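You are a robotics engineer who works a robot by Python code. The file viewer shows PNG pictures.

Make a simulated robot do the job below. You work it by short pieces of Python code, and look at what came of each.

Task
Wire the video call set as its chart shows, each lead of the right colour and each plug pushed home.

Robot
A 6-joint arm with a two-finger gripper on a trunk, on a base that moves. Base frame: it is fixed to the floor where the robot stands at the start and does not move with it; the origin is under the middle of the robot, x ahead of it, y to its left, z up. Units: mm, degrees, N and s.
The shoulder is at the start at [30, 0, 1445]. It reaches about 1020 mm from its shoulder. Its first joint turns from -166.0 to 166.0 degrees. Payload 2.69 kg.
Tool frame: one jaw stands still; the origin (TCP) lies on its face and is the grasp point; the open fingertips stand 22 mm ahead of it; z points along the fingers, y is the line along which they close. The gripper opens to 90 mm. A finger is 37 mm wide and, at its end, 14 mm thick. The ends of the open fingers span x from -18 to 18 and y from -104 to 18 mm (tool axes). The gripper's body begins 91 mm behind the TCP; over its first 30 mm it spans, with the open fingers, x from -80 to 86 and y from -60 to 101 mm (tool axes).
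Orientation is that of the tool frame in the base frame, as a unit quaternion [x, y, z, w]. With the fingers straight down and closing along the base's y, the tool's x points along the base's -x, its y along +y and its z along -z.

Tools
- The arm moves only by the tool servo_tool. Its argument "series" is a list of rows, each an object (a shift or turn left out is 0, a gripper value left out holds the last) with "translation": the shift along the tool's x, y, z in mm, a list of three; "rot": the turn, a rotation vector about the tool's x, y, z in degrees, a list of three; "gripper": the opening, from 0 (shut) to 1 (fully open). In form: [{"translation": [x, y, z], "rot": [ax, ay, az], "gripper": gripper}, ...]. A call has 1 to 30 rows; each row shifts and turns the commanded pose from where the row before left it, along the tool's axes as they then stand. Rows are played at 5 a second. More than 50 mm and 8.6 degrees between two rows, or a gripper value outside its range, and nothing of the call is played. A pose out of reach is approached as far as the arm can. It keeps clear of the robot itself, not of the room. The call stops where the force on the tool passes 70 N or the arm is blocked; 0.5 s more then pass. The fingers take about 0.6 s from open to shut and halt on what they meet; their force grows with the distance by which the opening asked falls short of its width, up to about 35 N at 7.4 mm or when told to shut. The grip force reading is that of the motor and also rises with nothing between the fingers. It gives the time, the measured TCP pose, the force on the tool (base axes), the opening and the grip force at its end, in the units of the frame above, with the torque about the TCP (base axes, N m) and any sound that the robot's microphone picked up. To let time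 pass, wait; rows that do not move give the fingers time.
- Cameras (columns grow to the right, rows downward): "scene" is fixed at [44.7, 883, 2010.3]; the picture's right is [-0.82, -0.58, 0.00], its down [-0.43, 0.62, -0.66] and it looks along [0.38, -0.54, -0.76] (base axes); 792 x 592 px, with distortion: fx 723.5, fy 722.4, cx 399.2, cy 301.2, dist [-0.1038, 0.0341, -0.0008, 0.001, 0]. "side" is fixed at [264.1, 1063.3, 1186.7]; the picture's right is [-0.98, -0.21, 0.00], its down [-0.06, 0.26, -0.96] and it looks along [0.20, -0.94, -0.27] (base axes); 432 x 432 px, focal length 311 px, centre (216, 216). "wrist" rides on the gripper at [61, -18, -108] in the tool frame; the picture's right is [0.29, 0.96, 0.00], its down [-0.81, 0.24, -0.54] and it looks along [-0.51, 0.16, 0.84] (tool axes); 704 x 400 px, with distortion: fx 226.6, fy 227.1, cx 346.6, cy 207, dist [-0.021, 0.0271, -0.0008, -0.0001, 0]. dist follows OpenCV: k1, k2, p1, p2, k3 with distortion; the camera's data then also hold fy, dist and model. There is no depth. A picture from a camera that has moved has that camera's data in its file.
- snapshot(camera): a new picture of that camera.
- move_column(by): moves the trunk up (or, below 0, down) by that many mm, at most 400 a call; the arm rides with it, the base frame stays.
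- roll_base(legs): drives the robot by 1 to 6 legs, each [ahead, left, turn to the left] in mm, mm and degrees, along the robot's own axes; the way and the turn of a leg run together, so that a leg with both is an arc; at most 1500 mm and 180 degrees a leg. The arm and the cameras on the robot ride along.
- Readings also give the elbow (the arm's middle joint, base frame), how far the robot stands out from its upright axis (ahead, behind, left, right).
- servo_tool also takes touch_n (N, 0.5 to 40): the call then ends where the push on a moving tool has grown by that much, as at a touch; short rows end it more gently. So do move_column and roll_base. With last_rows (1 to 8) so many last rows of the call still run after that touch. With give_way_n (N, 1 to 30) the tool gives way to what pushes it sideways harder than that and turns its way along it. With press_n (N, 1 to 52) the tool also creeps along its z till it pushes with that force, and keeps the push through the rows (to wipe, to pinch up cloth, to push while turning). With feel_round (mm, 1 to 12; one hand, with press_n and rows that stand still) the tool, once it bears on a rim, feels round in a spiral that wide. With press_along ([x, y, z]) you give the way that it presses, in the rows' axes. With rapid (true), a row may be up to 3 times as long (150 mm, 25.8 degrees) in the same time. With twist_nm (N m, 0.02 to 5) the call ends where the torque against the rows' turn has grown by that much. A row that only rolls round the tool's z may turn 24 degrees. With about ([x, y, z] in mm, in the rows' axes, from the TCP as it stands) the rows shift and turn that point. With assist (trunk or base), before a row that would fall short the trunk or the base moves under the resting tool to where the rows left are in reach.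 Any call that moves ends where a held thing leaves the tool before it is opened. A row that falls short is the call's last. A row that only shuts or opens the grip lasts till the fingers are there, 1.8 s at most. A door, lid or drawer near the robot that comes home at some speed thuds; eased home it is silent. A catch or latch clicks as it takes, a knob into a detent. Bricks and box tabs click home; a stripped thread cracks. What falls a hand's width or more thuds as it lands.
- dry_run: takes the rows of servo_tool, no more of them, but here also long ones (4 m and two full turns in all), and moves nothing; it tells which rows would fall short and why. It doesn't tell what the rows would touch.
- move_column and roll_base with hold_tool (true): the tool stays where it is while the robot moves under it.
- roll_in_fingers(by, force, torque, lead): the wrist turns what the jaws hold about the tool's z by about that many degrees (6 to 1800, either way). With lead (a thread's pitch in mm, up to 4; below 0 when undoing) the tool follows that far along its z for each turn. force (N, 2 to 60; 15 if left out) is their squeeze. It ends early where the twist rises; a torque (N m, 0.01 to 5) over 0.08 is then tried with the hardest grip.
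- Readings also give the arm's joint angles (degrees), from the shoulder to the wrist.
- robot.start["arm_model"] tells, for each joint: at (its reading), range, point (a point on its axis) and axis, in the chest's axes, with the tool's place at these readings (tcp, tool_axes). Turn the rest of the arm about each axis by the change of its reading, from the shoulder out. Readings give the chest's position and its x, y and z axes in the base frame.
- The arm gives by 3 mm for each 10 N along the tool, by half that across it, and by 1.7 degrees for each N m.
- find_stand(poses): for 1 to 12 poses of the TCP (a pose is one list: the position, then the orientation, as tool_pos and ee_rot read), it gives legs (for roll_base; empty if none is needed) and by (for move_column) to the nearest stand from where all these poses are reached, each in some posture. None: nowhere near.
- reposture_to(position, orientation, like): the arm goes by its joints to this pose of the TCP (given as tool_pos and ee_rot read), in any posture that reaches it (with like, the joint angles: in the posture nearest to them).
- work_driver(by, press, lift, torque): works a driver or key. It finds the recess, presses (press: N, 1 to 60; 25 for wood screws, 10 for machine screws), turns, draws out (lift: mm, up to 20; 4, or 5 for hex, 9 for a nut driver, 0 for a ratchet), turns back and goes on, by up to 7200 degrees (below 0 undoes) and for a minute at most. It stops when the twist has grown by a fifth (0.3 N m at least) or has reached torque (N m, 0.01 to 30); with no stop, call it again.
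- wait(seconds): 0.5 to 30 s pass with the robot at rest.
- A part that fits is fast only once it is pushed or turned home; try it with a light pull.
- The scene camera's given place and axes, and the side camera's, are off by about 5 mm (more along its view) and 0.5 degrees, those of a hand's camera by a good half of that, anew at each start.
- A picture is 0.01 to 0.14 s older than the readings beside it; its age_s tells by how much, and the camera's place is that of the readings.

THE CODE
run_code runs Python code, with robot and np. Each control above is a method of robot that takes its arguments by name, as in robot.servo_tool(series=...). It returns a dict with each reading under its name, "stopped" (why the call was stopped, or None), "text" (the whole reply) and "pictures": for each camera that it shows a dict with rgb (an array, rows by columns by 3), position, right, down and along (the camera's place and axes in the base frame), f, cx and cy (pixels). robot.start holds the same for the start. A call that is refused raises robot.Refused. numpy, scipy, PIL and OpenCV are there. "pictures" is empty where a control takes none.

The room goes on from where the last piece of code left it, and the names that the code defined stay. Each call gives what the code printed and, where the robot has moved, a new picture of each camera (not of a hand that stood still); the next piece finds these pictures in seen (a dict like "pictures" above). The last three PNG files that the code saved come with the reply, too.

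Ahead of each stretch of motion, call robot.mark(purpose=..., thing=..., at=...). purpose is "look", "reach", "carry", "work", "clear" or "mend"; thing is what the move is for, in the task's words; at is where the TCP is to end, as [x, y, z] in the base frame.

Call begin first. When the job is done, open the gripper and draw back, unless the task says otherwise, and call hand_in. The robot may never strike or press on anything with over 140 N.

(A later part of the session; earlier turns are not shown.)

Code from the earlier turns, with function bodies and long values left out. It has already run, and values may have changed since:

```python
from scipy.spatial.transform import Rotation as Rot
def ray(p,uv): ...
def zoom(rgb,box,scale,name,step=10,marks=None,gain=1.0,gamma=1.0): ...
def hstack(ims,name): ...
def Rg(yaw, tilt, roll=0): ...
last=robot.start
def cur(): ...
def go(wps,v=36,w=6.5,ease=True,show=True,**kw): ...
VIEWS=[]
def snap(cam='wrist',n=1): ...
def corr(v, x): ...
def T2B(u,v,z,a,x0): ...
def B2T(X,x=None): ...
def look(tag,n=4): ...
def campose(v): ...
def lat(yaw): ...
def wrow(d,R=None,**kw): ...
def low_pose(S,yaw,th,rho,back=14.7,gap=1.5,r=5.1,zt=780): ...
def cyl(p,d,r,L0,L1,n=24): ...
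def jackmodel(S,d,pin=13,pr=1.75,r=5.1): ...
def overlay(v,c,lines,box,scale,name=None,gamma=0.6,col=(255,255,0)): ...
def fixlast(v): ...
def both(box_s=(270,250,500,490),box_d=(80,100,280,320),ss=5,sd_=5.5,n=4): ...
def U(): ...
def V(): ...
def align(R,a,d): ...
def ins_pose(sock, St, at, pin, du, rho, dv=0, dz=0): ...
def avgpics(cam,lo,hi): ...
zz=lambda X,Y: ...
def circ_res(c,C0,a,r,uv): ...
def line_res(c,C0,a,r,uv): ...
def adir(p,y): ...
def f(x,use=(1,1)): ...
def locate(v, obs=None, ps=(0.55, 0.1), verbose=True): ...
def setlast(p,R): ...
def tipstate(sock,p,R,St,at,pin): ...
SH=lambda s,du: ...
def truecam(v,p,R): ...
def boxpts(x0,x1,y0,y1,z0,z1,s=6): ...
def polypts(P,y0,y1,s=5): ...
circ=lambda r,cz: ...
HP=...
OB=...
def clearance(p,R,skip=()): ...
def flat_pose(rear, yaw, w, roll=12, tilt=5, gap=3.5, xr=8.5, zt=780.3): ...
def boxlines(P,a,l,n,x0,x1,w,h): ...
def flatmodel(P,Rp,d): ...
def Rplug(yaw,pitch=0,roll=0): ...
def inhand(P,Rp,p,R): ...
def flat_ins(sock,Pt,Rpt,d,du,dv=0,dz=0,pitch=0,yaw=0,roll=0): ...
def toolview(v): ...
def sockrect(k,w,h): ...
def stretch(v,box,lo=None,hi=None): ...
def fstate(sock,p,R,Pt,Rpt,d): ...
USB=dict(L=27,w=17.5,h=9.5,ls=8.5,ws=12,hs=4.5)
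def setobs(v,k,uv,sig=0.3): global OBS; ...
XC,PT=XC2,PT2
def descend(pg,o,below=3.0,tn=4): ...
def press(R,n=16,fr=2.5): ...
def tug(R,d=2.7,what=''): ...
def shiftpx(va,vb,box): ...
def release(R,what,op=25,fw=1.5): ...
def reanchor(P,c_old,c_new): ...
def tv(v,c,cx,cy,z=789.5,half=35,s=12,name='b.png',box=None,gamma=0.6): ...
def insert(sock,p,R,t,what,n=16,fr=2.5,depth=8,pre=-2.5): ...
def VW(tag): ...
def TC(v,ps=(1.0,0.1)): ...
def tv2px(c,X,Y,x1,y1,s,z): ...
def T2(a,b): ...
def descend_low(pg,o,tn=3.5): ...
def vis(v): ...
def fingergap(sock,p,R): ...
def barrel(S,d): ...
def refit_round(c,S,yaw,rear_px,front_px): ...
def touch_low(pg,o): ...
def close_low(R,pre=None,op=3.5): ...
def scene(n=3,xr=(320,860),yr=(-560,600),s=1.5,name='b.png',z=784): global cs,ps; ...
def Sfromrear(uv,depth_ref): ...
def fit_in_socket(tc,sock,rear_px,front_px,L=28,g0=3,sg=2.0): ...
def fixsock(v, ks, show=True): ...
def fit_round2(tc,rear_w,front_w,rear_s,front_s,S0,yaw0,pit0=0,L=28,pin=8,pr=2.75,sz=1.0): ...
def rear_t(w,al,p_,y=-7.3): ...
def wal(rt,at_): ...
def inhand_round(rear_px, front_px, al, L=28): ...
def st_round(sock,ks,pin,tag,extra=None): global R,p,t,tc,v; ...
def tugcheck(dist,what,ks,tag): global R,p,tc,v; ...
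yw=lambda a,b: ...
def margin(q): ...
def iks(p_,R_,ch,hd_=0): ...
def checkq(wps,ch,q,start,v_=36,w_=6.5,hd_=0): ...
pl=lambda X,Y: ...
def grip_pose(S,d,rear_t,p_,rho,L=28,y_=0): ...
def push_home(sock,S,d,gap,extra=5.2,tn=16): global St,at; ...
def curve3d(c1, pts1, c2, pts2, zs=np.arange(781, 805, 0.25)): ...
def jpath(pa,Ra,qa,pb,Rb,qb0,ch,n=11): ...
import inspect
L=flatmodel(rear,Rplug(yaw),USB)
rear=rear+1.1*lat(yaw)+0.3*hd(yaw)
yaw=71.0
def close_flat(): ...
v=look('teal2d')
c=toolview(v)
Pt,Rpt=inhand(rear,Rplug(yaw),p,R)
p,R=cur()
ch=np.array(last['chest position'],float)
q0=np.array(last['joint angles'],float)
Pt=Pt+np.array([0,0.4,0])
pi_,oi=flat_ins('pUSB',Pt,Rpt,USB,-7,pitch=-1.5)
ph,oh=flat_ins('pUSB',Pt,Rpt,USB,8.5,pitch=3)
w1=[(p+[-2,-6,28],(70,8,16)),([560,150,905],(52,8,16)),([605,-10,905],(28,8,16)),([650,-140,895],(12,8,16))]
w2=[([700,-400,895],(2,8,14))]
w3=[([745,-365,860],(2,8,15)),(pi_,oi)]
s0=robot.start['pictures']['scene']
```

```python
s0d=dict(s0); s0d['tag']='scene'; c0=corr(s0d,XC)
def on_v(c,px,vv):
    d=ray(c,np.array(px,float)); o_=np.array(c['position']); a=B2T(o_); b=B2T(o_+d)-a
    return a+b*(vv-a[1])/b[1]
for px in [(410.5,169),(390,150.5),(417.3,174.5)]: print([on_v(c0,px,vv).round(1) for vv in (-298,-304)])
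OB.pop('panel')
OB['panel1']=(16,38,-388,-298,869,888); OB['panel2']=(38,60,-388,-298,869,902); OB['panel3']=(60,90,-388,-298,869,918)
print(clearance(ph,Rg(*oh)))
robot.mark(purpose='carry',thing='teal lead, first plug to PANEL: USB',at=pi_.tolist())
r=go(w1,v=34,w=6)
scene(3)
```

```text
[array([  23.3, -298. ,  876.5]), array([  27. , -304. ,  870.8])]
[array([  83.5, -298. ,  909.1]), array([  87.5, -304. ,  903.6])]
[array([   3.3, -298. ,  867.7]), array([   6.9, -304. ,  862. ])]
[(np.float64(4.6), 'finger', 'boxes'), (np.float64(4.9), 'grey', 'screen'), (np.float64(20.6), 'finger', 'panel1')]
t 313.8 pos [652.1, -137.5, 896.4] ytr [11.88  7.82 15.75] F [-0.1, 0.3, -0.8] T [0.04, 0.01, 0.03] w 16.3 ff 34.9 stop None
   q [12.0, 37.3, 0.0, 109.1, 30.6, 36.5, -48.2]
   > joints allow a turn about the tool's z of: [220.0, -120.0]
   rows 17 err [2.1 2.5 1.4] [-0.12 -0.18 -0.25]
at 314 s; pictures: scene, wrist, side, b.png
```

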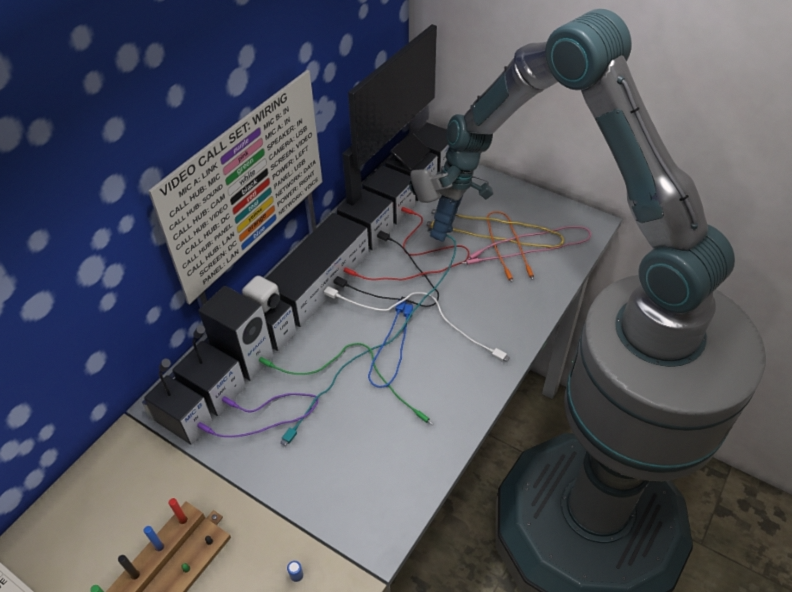

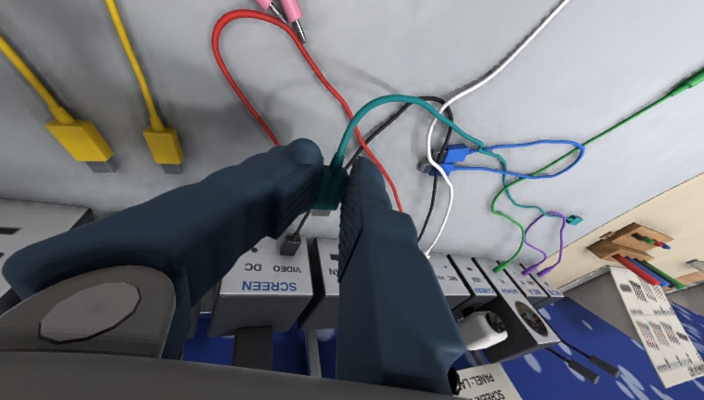

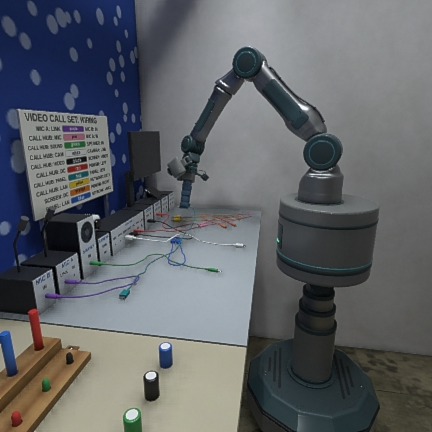

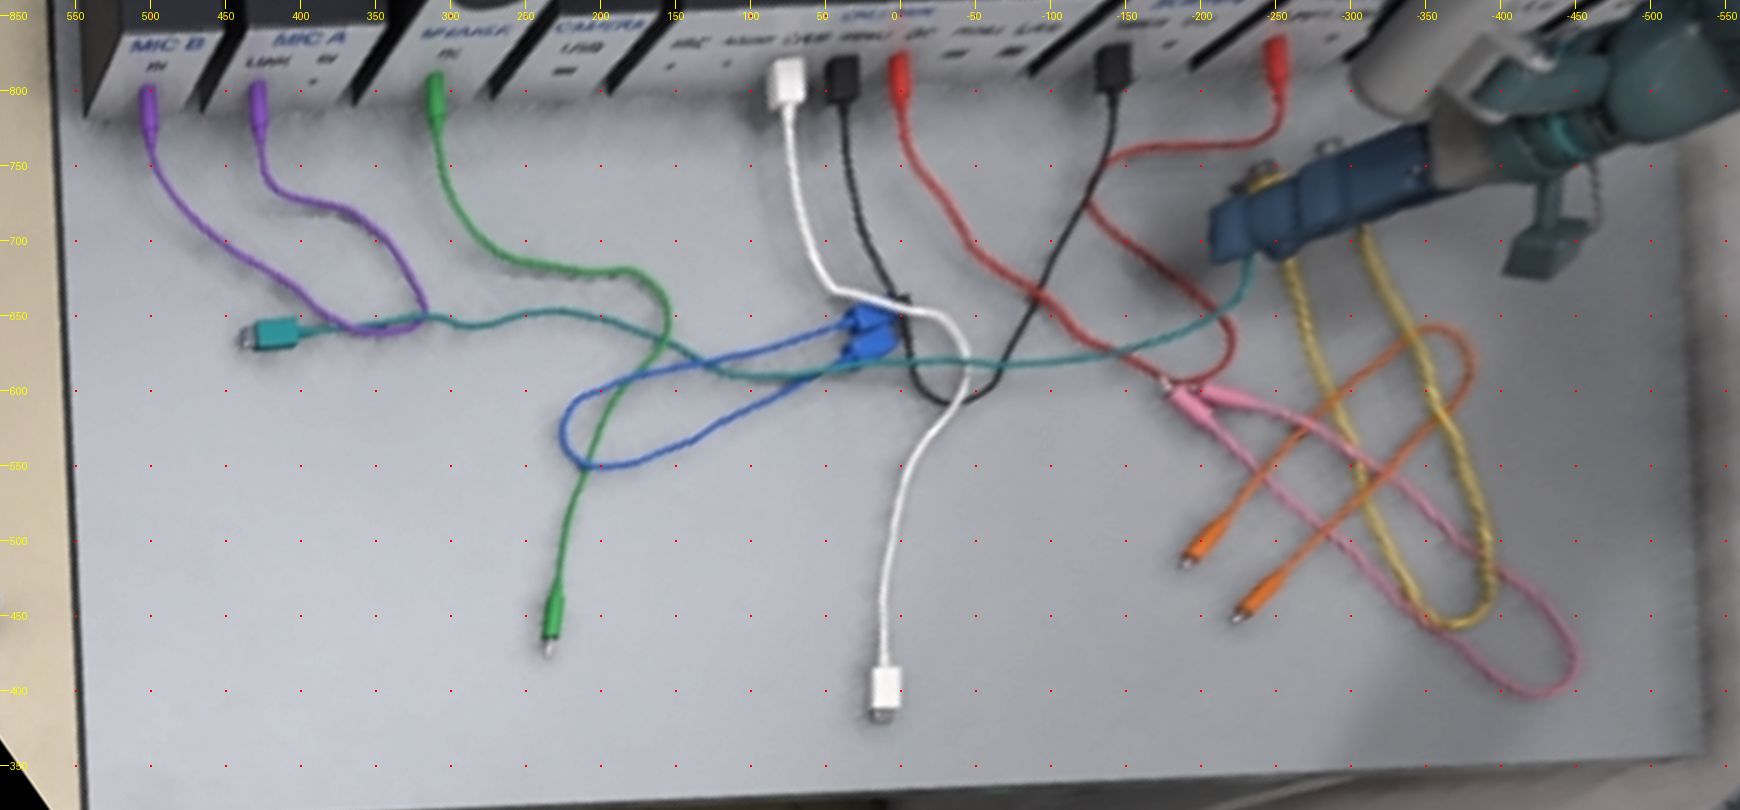

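```python
r=go([([668,-215,900],(8,8,15)),([680,-290,910],(5,8,14))],v=10,w=3,ease=False,touch_n=5)
scene(3)
```

```text
t 320.8 pos [679.4, -291.7, 909.5] ytr [ 5.48  7.85 14.04] F [-0.3, 0.1, 0.1] T [-0.02, 0.0, -0.01] w 15.8 ff 35.0 stop None
   q [25.5, 42.0, 0.0, 95.7, 23.2, 44.9, -47.1]
   > joints allow a turn about the tool's z of: [220.0, -120.0]
   rows 16 err [-0.6 -1.7 -0.5] [ 0.48 -0.15  0.04]
at 321 s; pictures: scene, wrist, side, b.png
```

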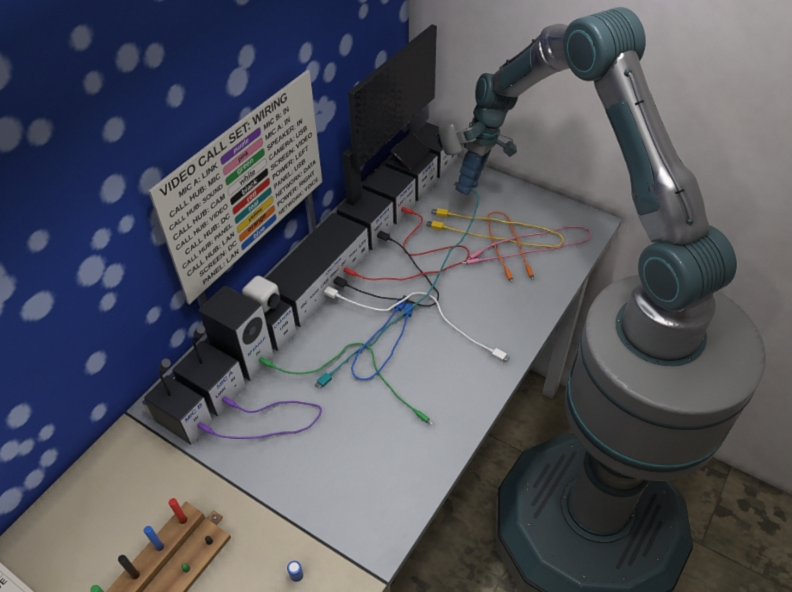

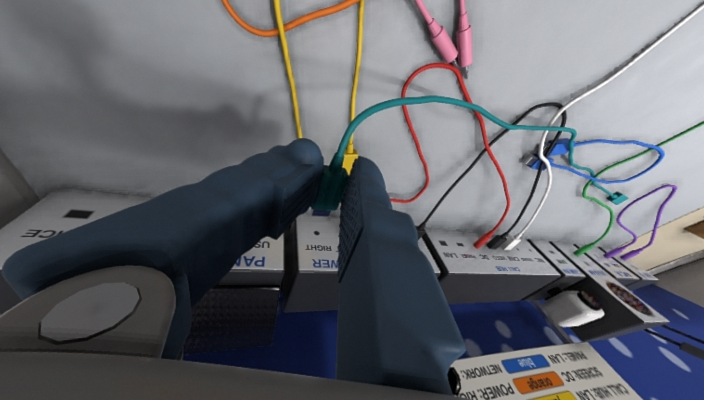

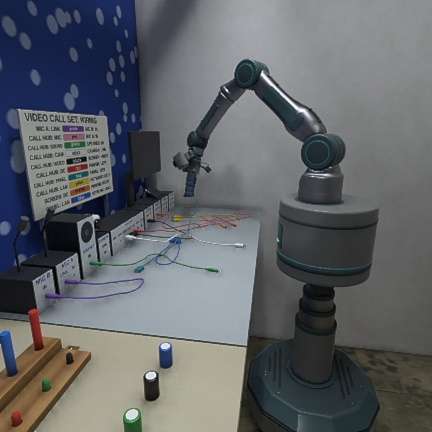

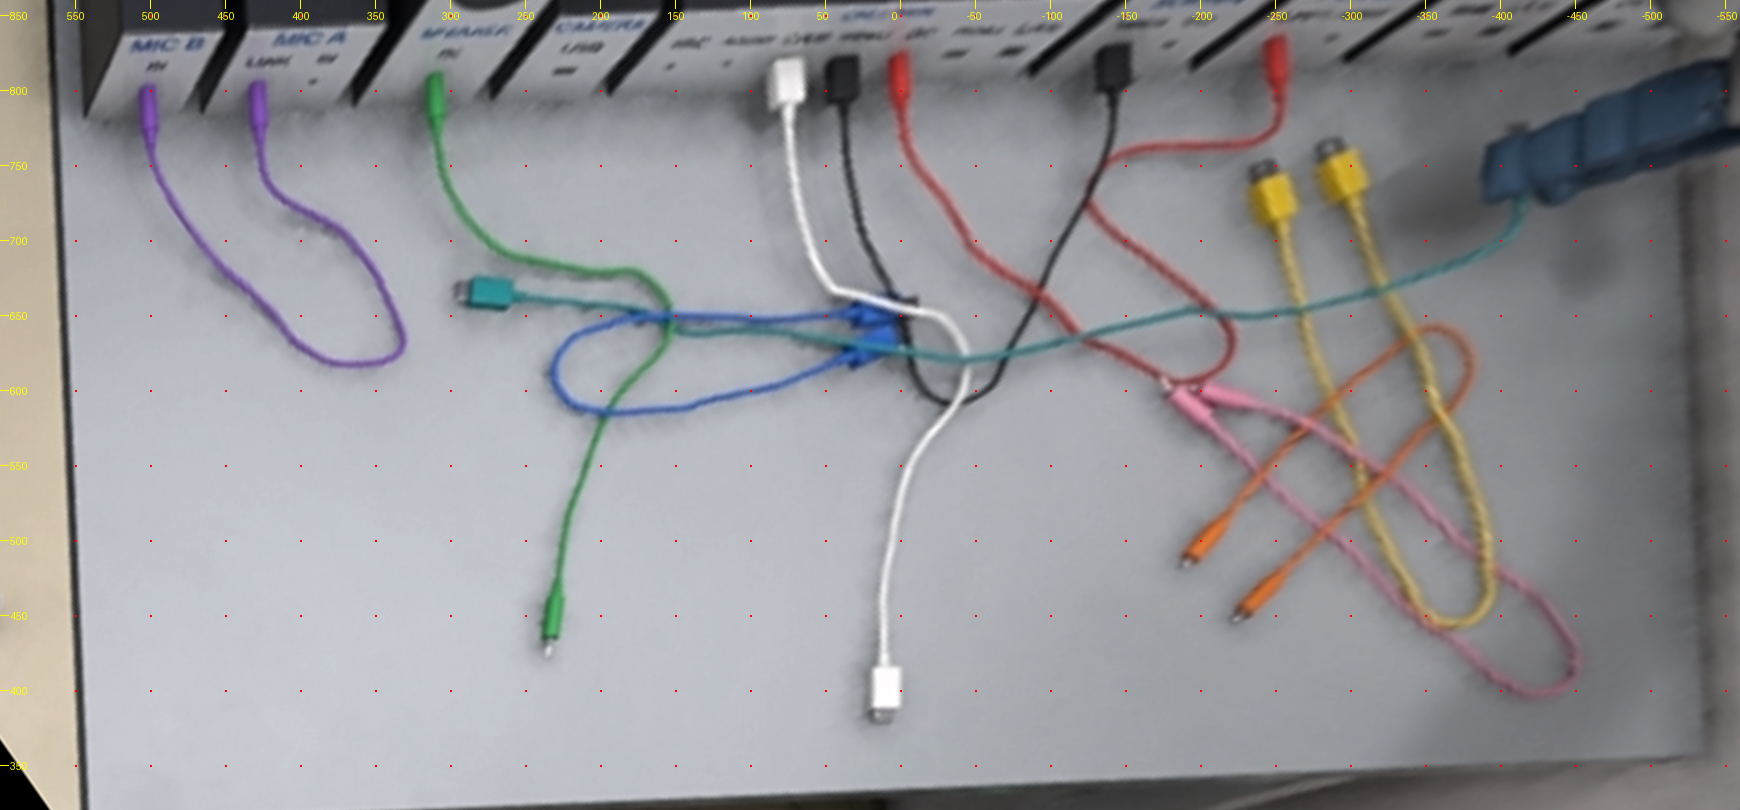

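```python
p,R=cur(); ch=np.array(last['chest position'],float); q0=np.array(last['joint angles'],float)
w2=[([688,-365,920],(3,8,7)),([695,-435,940],(2,8,-1))]
q=checkq(w2,ch,q0,(p,R))
r=go(w2,v=10,w=3,ease=False,touch_n=5)
scene(3)
```

```text
0 [ 681. -305.  911.    5.    8.   13.] [ 26.  42.   0.  95.  22.  44. -46.] 0.0 (np.float64(110.4), 'wrist', 'wall')
1 [ 684. -331.  914.    4.    8.   10.] [ 27.  43.   0.  93.  19.  44. -44.] 0.0 (np.float64(96.1), 'wrist', 'wall')
2 [ 687. -357.  919.    3.    8.    8.] [ 28.  43.   0.  91.  16.  44. -42.] 0.0 (np.float64(82.7), 'wrist', 'wall')
3 [ 690. -383.  924.    3.    8.    5.] [ 30.  44.   0.  89.  12.  44. -40.] 0.0 (np.float64(70.2), 'wrist', 'wall')
4 [ 693. -409.  931.    2.    8.    2.] [ 31.  44.   0.  87.   9.  44. -39.] 0.0 (np.float64(59.0), 'wrist', 'wall')
5 [ 694. -427.  937.    2.    8.   -0.] [ 31.  44.   0.  85.   6.  44. -37.] 0.0 (np.float64(44.5), 'finger', 'wall')
6 [ 695. -435.  940.    2.    8.   -1.] [ 31.  44.   0.  85.   5.  44. -37.] 0.0 (np.float64(37.5), 'finger', 'wall')
t 327.7 pos [694.4, -435.0, 940.3] ytr [ 2.01  8.36 -0.84] F [-0.3, 1.2, -0.6] T [0.03, 0.0, 0.0] w 15.8 ff 35.2 stop None
   q [31.9, 44.0, 0.0, 84.5, 5.8, 44.1, -37.9]
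   > joints allow a turn about the tool's z of: [210.0, -130.0]
   rows 15 err [-0.6  0.   0.3] [0.01 0.36 0.16]
at 328 s; pictures: scene, wrist, side, b.png
```

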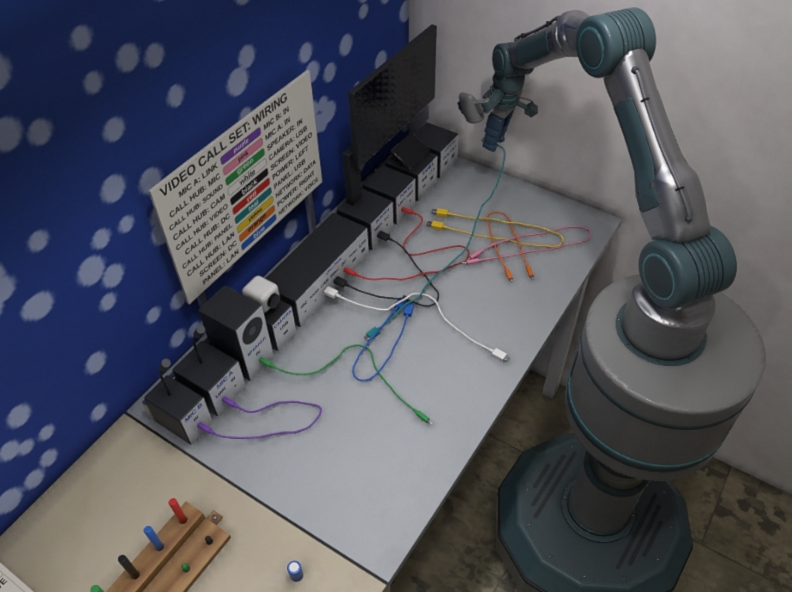

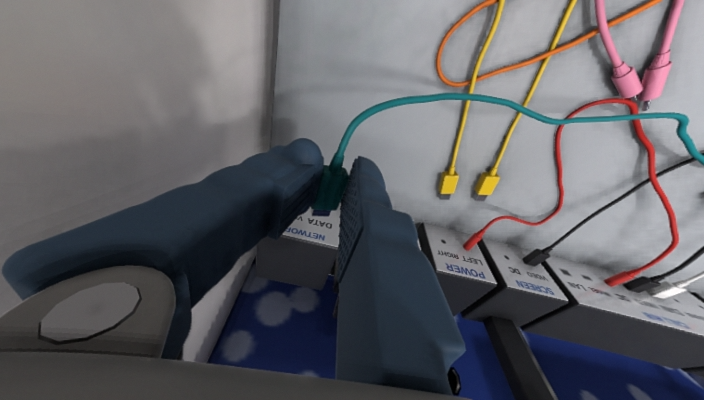

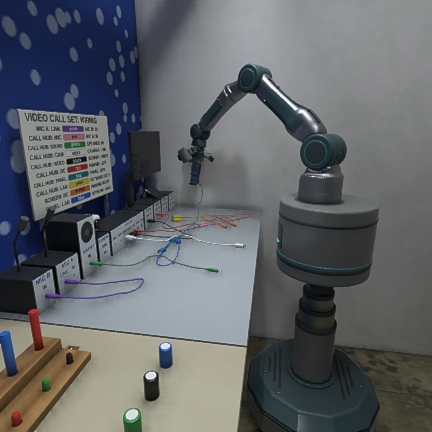

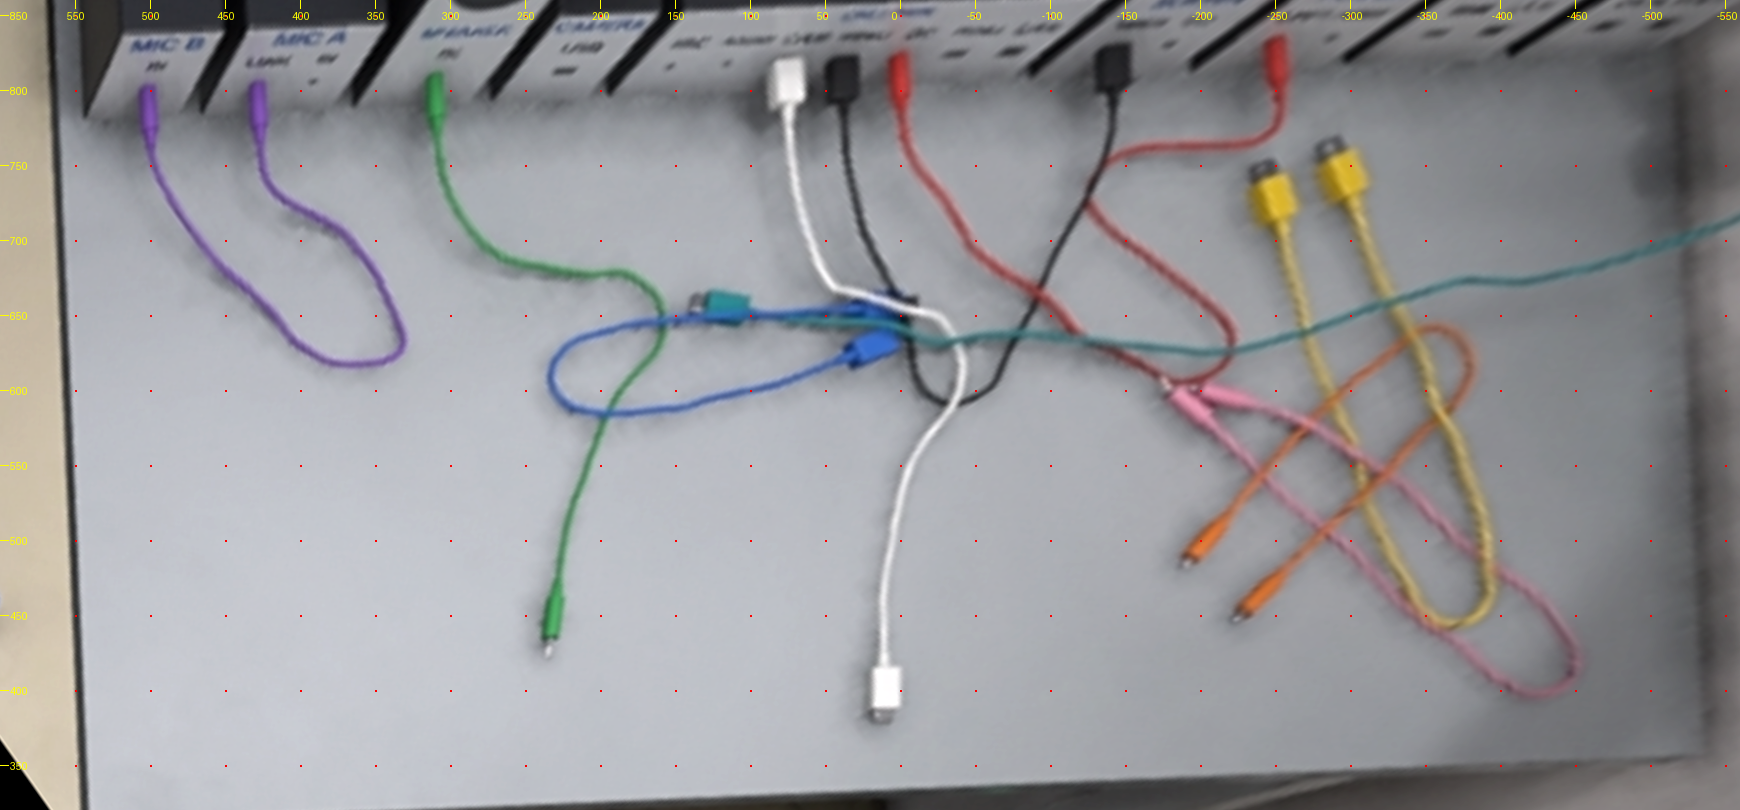

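```python
rr,ps=snap('scene',8); ps['tag']='scene'; cs=corr(ps,XC)
zoom(ps['rgb'],(345,280,445,360),12,'a.png',gamma=0.8)
rr,pp=snap('side',8); zoom(pp['rgb'],(145,225,215,275),14,'b.png',gamma=0.8)
```

```text
at 328 s; pictures: a.png, b.png
```

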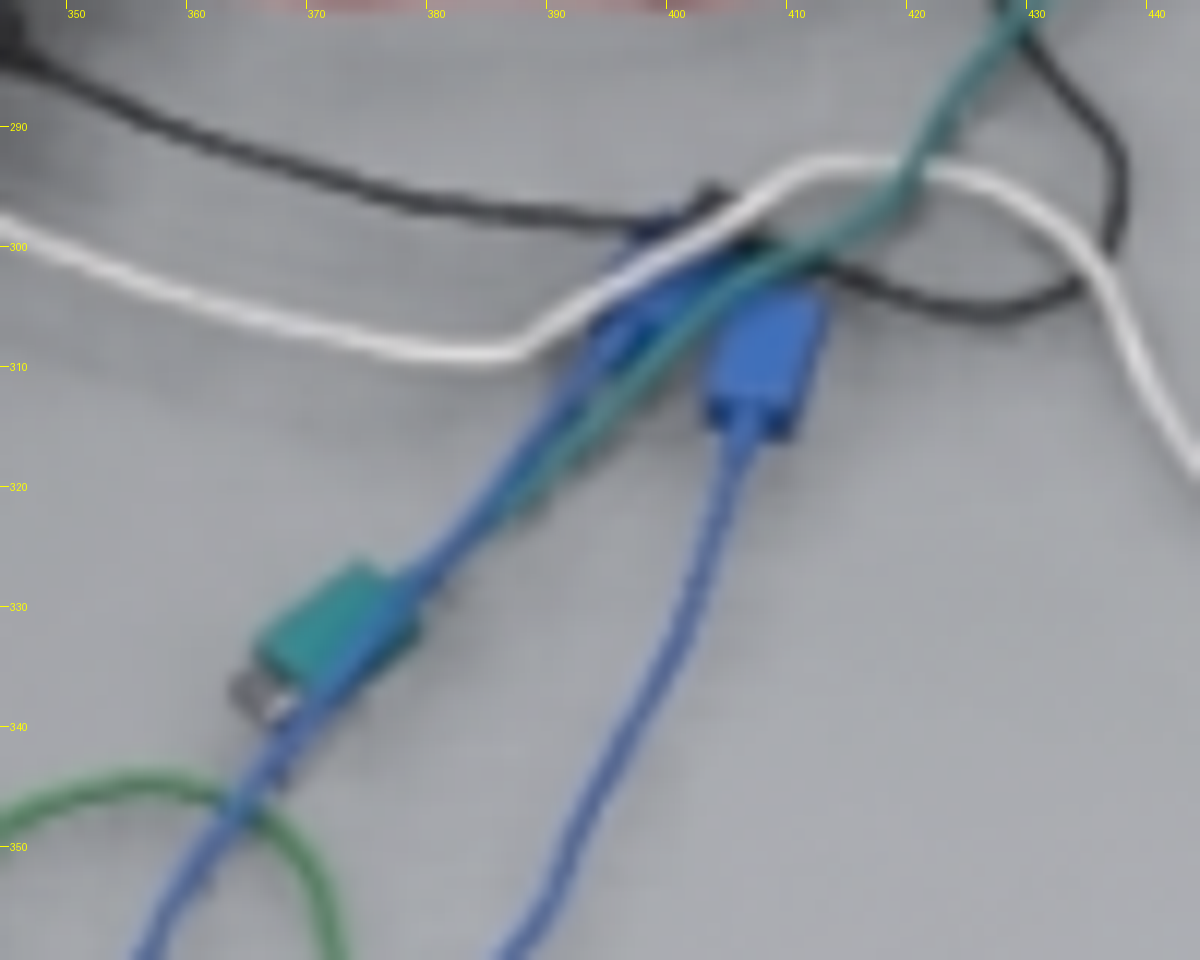

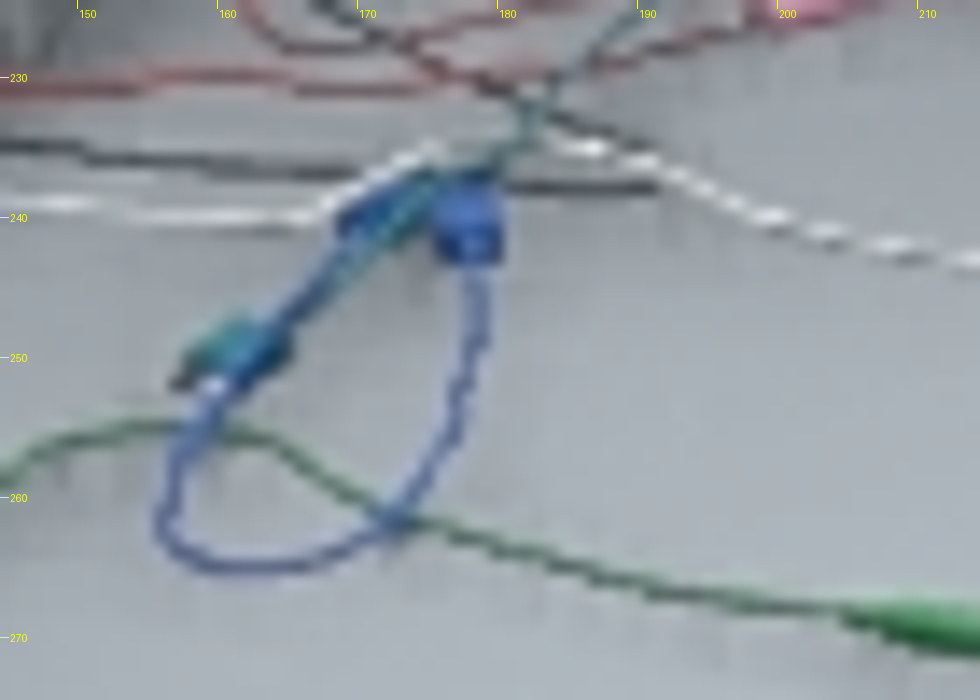

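```python
v=look('teal2e'); c=toolview(v)
overlay(v,c,flatmodel(Pt,Rpt,USB),(280,130,380,230),10,'a.png',gamma=0.5)
p,R=cur(); ch=np.array(last['chest position'],float); q0=np.array(last['joint angles'],float)
pi_,oi=flat_ins('pUSB',Pt,Rpt,USB,-9,pitch=-1.5)
w3=[([715,-420,885],(2,9,3)),([742,-368,845],(2.5,10,11)),(pi_-[12,3,0],oi),(pi_,oi)]
q=checkq(w3,ch,q0,(p,R),v_=26)
```

```text
0 [ 698. -434.  929.    2.    8.   -0.] [ 31.  45.   0.  84.   6.  43. -38.] 0.0 (np.float64(37.8), 'finger', 'wall')
1 [ 705. -429.  908.    2.    9.    1.] [ 31.  48.   0.  83.   8.  42. -39.] 0.0 (np.float64(40.6), 'finger', 'wall')
2 [ 714. -421.  888.    2.    9.    3.] [ 31.  50.   0.  82.  11.  42. -40.] 0.0 (np.float64(42.9), 'wrist', 'wall')
3 [ 723. -409.  871.    2.    9.    5.] [ 30.  53.   0.  81.  14.  42. -42.] 0.0 (np.float64(43.7), 'wrist', 'wall')
4 [ 731. -391.  858.    2.   10.    8.] [ 29.  54.   0.  80.  17.  43. -43.] 0.0 (np.float64(47.9), 'wrist', 'wall')
5 [ 740. -373.  847.    2.   10.   10.] [ 28.  56.   0.  79.  20.  44. -45.] 0.0 (np.float64(53.7), 'wrist', 'wall')
6 [ 749. -353.  839.    3.   10.   13.] [ 27.  57.   0.  77.  23.  45. -45.] 0.0 (np.float64(57.2), 'finger', 'boxes')
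7 [ 758. -333.  833.    3.   10.   15.] [ 26.  59.   0.  76.  25.  47. -45.] 0.0 (np.float64(46.7), 'finger', 'boxes')
8 [ 772. -323.  831.    3.   10.   16.] [ 25.  60.   0.  73.  26.  48. -44.] 0.0 (np.float64(32.8), 'finger', 'boxes')
9 [ 778. -321.  831.    3.   10.   16.] [ 25.  61.   0.  72.  25.  49. -43.] 0.0 (np.float64(25.9), 'finger', 'boxes')
at 328 s; pictures: a.png
```

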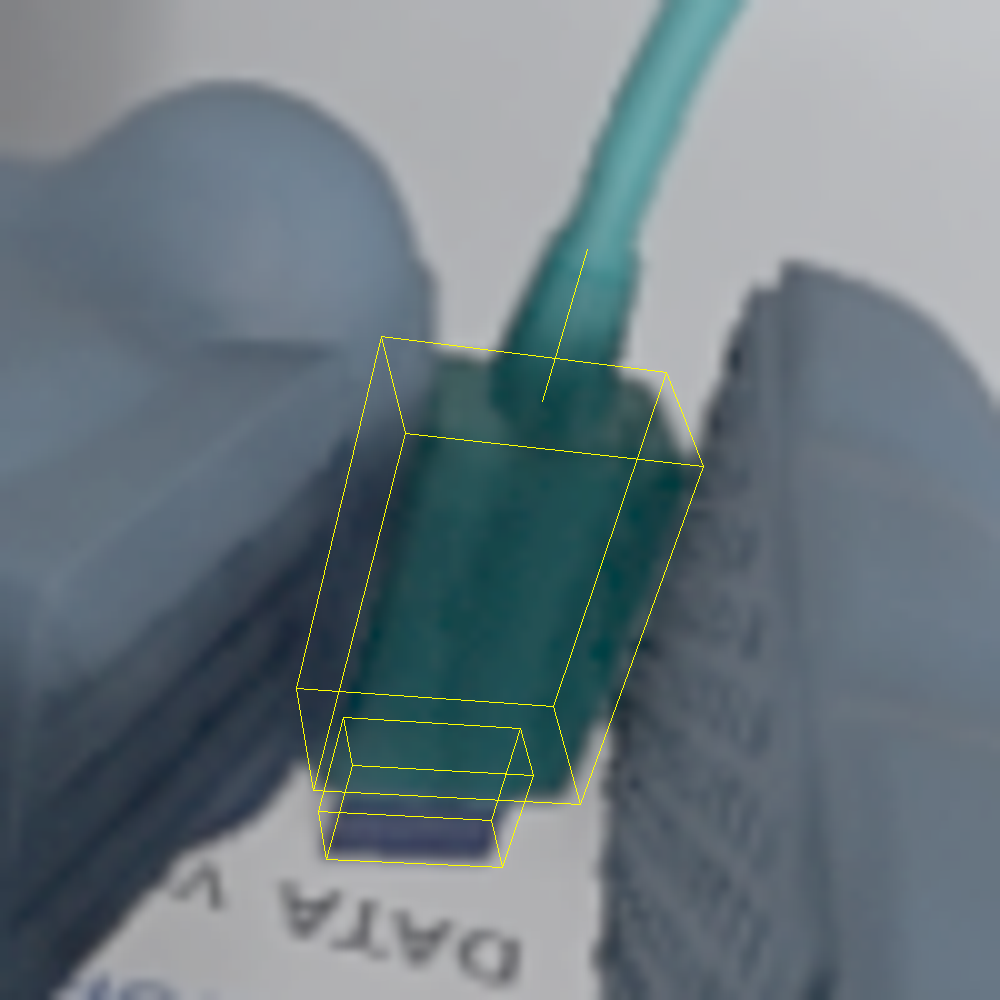

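```python
Pt=Pt+np.array([0,-0.4,0])
pi_,oi=flat_ins('pUSB',Pt,Rpt,USB,-9,pitch=-1.5)
w3=[([715,-420,885],(2,9,3)),([742,-368,845],(2.5,10,11)),(pi_-[12,3,0],oi),(pi_,oi)]
r=go(w3,v=26)
v=look('pUSB1'); print(vis(v))
zoom(v['rgb'],(200,100,704,400),3,'a.png',step=20,gamma=0.7)
```

```text
t 330.6 pos [779.7, -321.6, 831.4] ytr [ 2.29  9.59 16.08] F [-0.7, 0.4, 0.0] T [0.06, 0.02, -0.02] w 15.8 ff 34.8 stop None
   q [25.0, 60.7, 0.0, 71.2, 24.9, 49.3, -42.6]
   > joints allow a turn about the tool's z of: [210.0, -130.0]
   rows 10 err [ 1.34 -0.59  0.18] [-0.49 -0.3   0.04]
{'cam': [692, 232], 'hMIC': [664, 231], 'hSND': [649, 231], 'hCAM': [632, 230], 'hVID': [615, 230], 'hDC': [598, 229], 'hPAN': [578, 229], 'hLAN': [559, 228], 'sVID': [519, 227], 'sDC': [493, 226], 'pL': [438, 225], 'pR': [402, 224], 'pUSB': [318, 222], 'pLAN': [263, 220], 'DATA': [112, 216]}
at 331 s; pictures: scene, wrist, side, a.png
```

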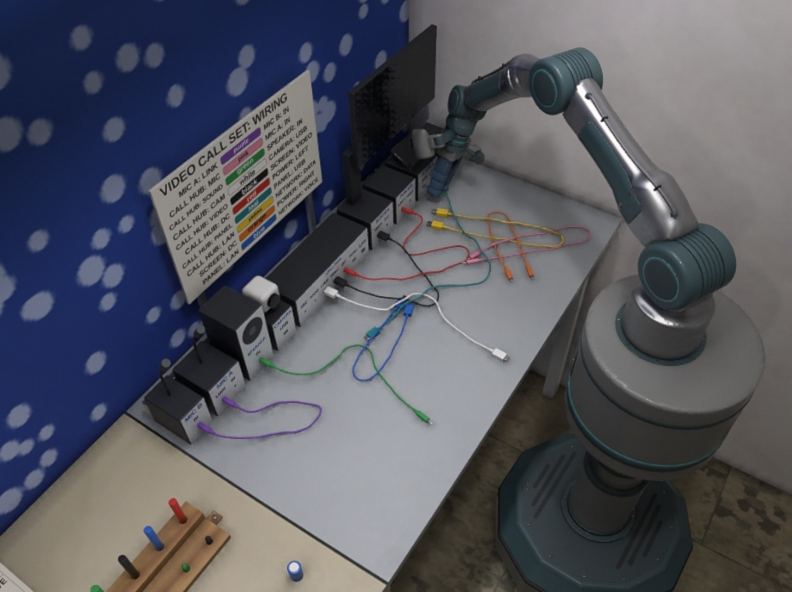

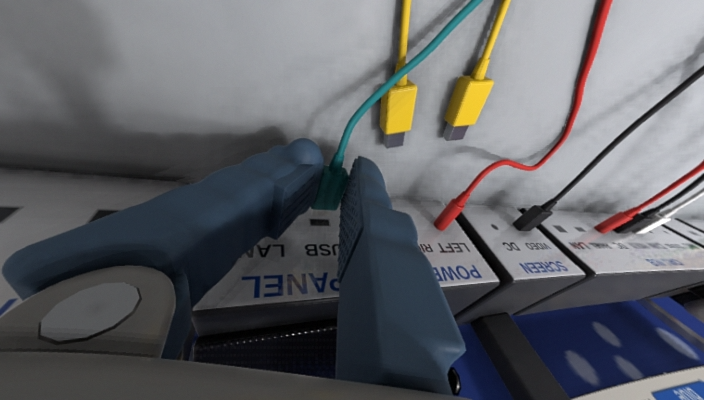

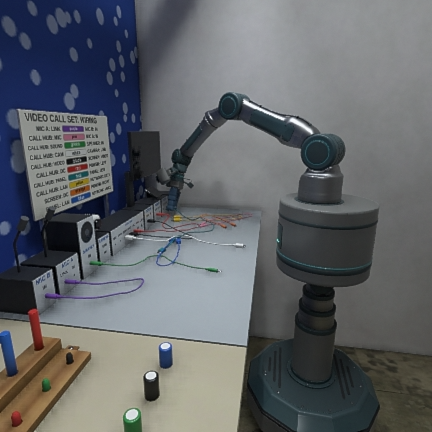

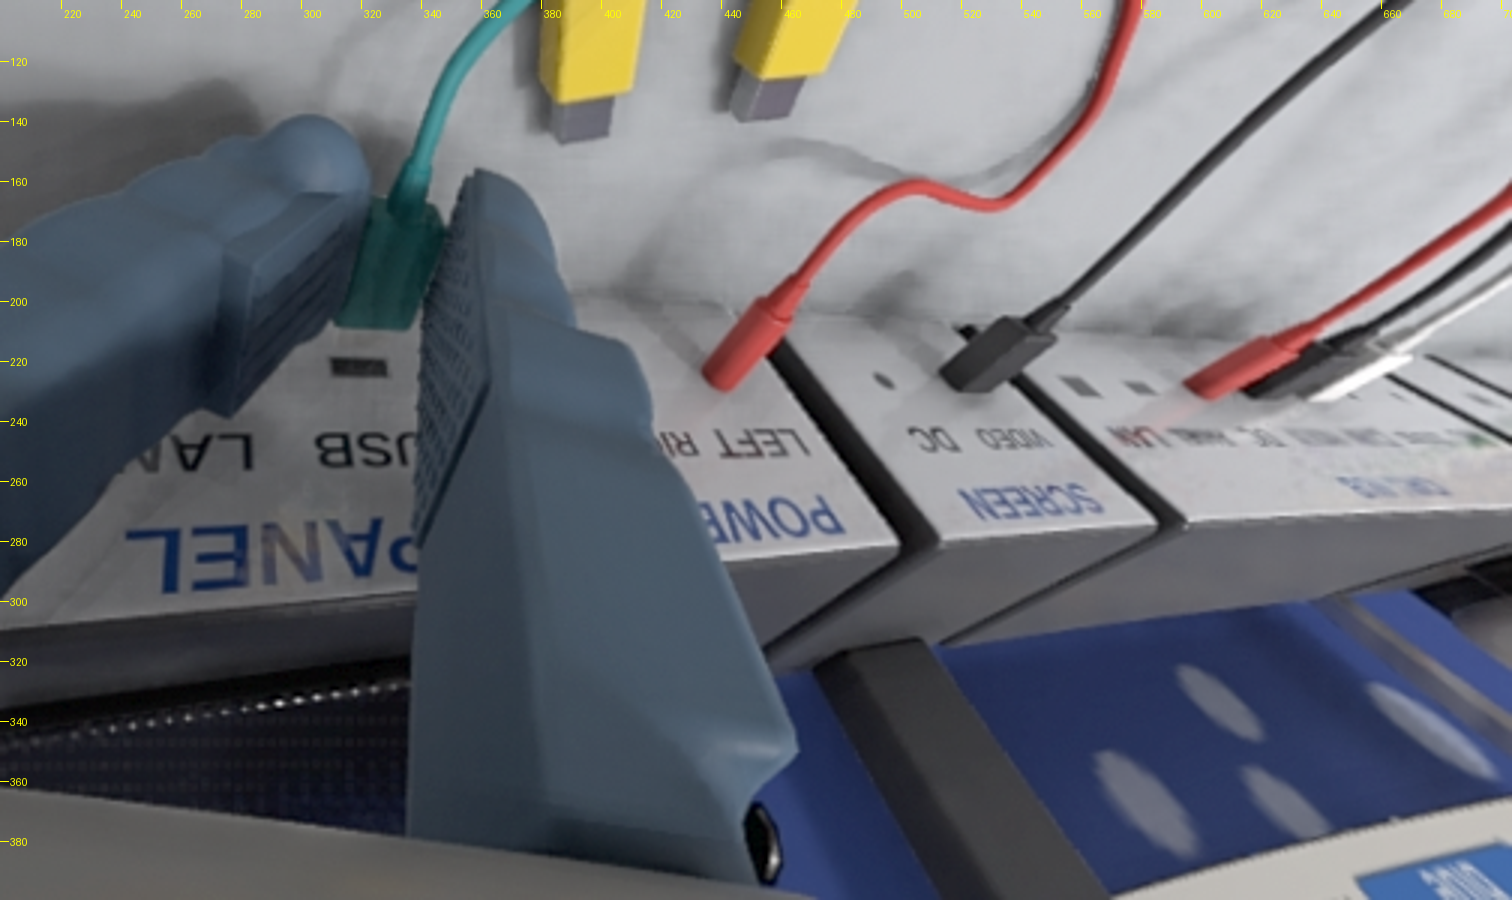

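```python
p,R,tc=fixsock(v,['pUSB','sDC','hLAN','hPAN'])
t,e=fstate('pUSB',p,R,Pt,Rpt,USB); print(t,e,p-cur()[0])
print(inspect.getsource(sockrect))
L=flatmodel(p+R@Pt,R@Rpt,USB)+[sockrect('pUSB')] if np.ndim(sockrect('pUSB'))==2 else flatmodel(p+R@Pt,R@Rpt,USB)+sockrect('pUSB')
overlay(v,tc,L,(280,150,370,240),11,'a.png',gamma=0.6)
```

```text
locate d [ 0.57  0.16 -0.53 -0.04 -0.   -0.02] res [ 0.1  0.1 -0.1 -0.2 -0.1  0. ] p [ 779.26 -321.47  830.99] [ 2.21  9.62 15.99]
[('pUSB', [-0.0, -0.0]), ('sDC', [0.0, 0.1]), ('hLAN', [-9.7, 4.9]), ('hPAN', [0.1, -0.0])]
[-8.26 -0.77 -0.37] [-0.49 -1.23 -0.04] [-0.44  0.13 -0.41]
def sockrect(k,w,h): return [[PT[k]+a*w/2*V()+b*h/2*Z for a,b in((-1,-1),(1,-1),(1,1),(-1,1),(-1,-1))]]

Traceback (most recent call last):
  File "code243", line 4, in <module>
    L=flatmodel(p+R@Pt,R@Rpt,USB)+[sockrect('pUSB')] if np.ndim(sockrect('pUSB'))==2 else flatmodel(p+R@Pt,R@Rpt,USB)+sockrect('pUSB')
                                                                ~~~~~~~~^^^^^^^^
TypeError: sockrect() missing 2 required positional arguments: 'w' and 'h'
at 331 s; pictures: none, as the robot has not moved
```

```python
a=overlay(v,tc,flatmodel(p+R@Pt,R@Rpt,USB)+sockrect('pUSB',13,5.5),(280,150,370,240),10,gamma=0.6)
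rr,pp=snap('side',8); pp['tag']='side'; cd=corr(pp,XC)
def obl(b):
    u0,u1,v0,v1,z0,z1=b; f=lambda u,v_,z: T2B(u,v_,z,XC[18],XC[19]); L=[]
    for v_ in (v0,v1): L.append([f(u0,v_,z0),f(u1,v_,z0),f(u1,v_,z1),f(u0,v_,z1),f(u0,v_,z0)])
    for u in (u0,u1):
        for z in (z0,z1): L.append([f(u,v0,z),f(u,v1,z)])
    return L
b=overlay(pp,cd,obl(OB['screen'])+[[p+R@x,p+R@x+[0,0,1]] for x in HP['grey']],(130,140,210,220),11,gamma=0.5)
hstack([a,b],'a.png'); print(clearance(p,R))
for tl in (0,2,4,6):
    ph,oh=flat_ins('pUSB',Pt,Rpt,USB,8.5,pitch=-1.5+tl); print(oh.round(1),clearance(ph,Rg(*oh)))
```

```text
[(np.float64(25.2), 'finger', 'boxes'), (np.float64(33.1), 'grey', 'screen'), (np.float64(34.7), 'motor', 'panel1')]
[ 2.8  9.9 16. ] [(np.float64(8.4), 'finger', 'boxes'), (np.float64(17.7), 'grey', 'screen'), (np.float64(24.9), 'finger', 'panel1')]
[ 2.2  7.8 16. ] [(np.float64(7.0), 'finger', 'boxes'), (np.float64(12.0), 'grey', 'screen'), (np.float64(22.9), 'finger', 'panel1')]
[ 1.6  5.7 16. ] [(np.float64(5.1), 'finger', 'boxes'), (np.float64(6.3), 'grey', 'screen'), (np.float64(21.0), 'finger', 'panel1')]
[ 1.1  3.7 16. ] [(np.float64(0.4), 'grey', 'screen'), (np.float64(3.3), 'finger', 'boxes'), (np.float64(19.1), 'finger', 'panel1')]
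at 331 s; pictures: a.png
```

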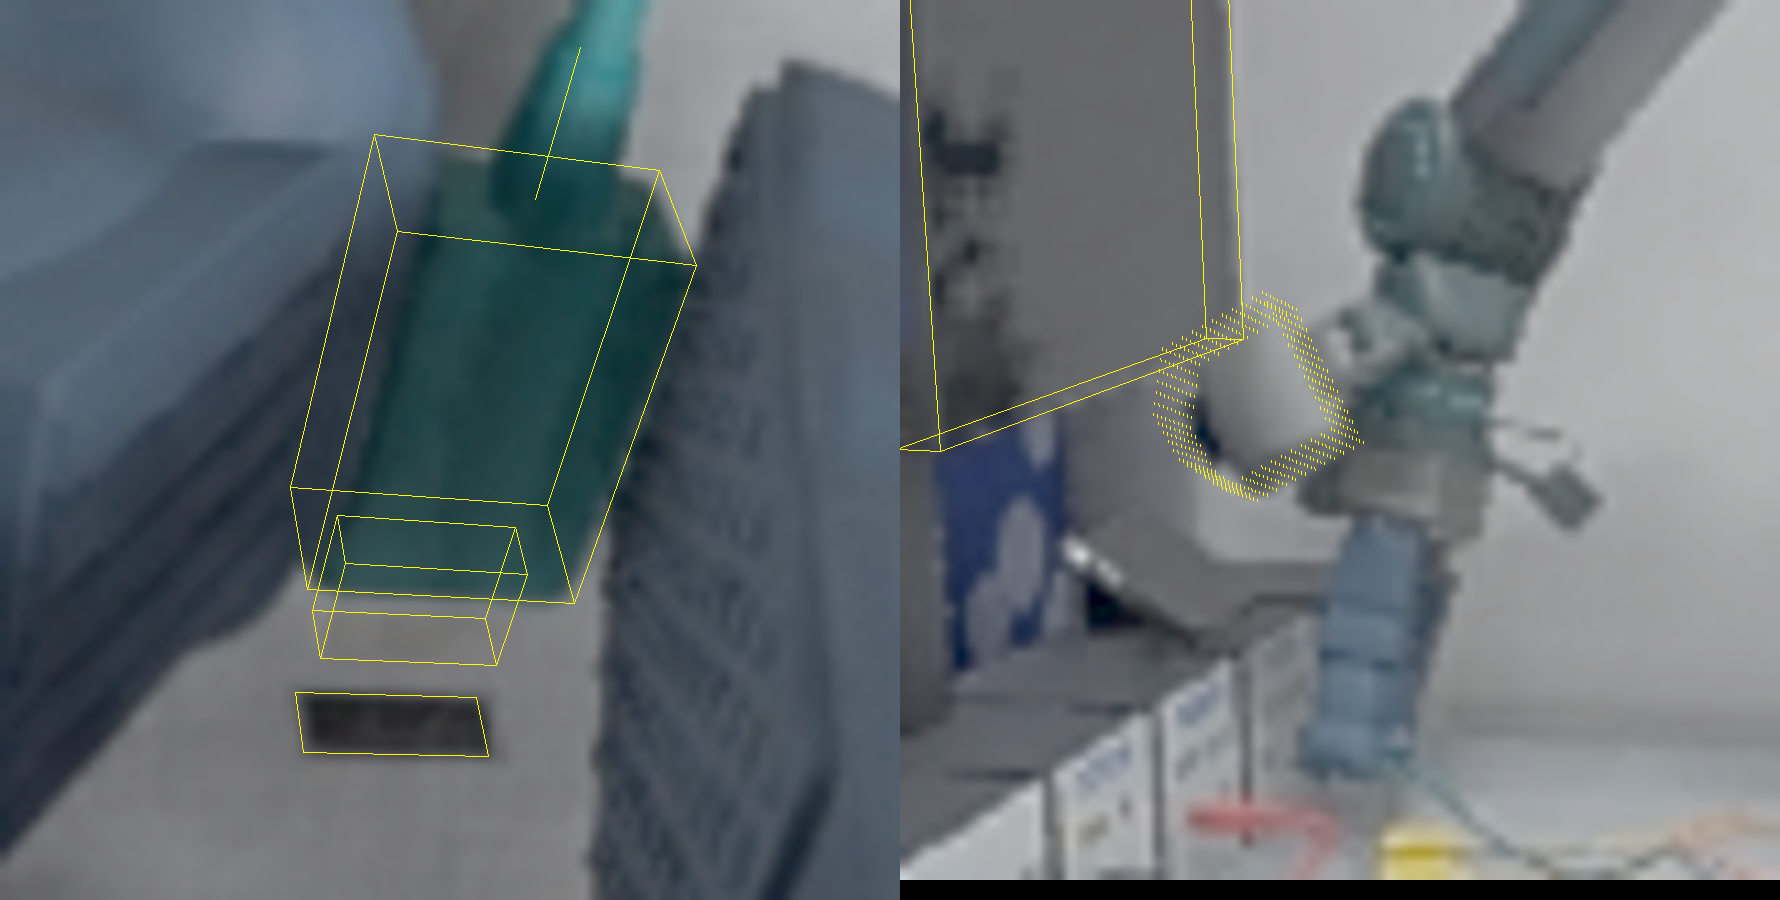

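```python
r=insert('pUSB',p,R,t,'teal plug into PANEL: USB')
print(r['text'])
v=look('pUSB2'); p,R,tc=fixsock(v,['sDC','hPAN']); t,e=fstate('pUSB',p,R,Pt,Rpt,USB); print(t,e)
overlay(v,tc,flatmodel(p+R@Pt,R@Rpt,USB)+sockrect('pUSB',13,5.5),(280,150,370,240),10,'a.png',gamma=0.6)
```

```text
t 331.3 pos [785.5, -319.7, 830.8] ytr [ 2.39  9.6  15.95] F [-0.7, 0.2, 1.3] T [-0.01, 0.01, 0.02] w 15.8 ff 34.9 stop None
   q [24.7, 61.3, 0.0, 69.9, 24.7, 49.7, -42.0]
   > joints allow a turn about the tool's z of: [210.0, -130.0]
t 335.1 pos [794.6, -319.7, 832.5] ytr [ 0.77  7.06 16.2 ] F [-4.0, 1.0, 2.5] T [-0.02, -0.05, 0.04] w 15.8 ff 34.4 stop stopped in row 10: it sank and bears again, or is held from two sides; the commanded pose is now the measured one
   q [23.9, 63.5, 0.0, 64.4, 21.7, 54.2, -36.9]
   > mean force: [-7.81, -0.39, 1.29]
   > joints allow a turn about the tool's z of: [210.0, -130.0]
   > the tool went since the first touch: [7.0, 0.9, 1.3]
   > heard: snap
   > stopped in row 10: it sank and bears again, or is held from two sides; the commanded pose is now the measured one
clock: 335.1
tool_pos: [794.6, -319.7, 832.5]
ee_rot: [0.002, 0.988, 0.141, 0.06]
wrist_force: [-4.0, 1.0, 2.5]
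mean force: [-7.81, -0.39, 1.29]
wrist_torque: [-0.02, -0.05, 0.04]
width: 15.8
finger_force: 34.4
joint angles: [23.9, 63.5, 0.0, 64.4, 21.7, 54.2, -36.9]
elbow: [472.4, -250.7, 1259.4]
joints allow a turn about the tool's z of: [210.0, -130.0]
the tool went since the first touch: [7.0, 0.9, 1.3]
trunk travel left (down, up): [-185.0, 355.0]
robot x, y, heading: [98.2, -97.0, -0.1]
stands out: [780.0, 270.0, 270.0, 348.0]
chest position: [97.8, -100.7, 1115.8]
chest axes: [[1.0, -0.0008, -0.0034], [0.0009, 1.0, 0.0014], [0.0034, -0.0014, 1.0]]
heard: snap
stopped in row 10: it sank and bears again, or is held from two sides; the commanded pose is now the measured one
locate d [ 1.25  0.09 -0.18 -0.03 -0.02 -0.11] res [ 0.4 -0.1 -0.8  0.5] p [ 795.34 -319.14  833.  ] [ 0.7   6.85 15.98]
[('sDC', [-0.1, 0.0]), ('hPAN', [0.3, -0.2])]
[7.   0.48 0.26] [-1.24  1.43 -0.06]
at 335 s; pictures: scene, wrist, side, a.png
```

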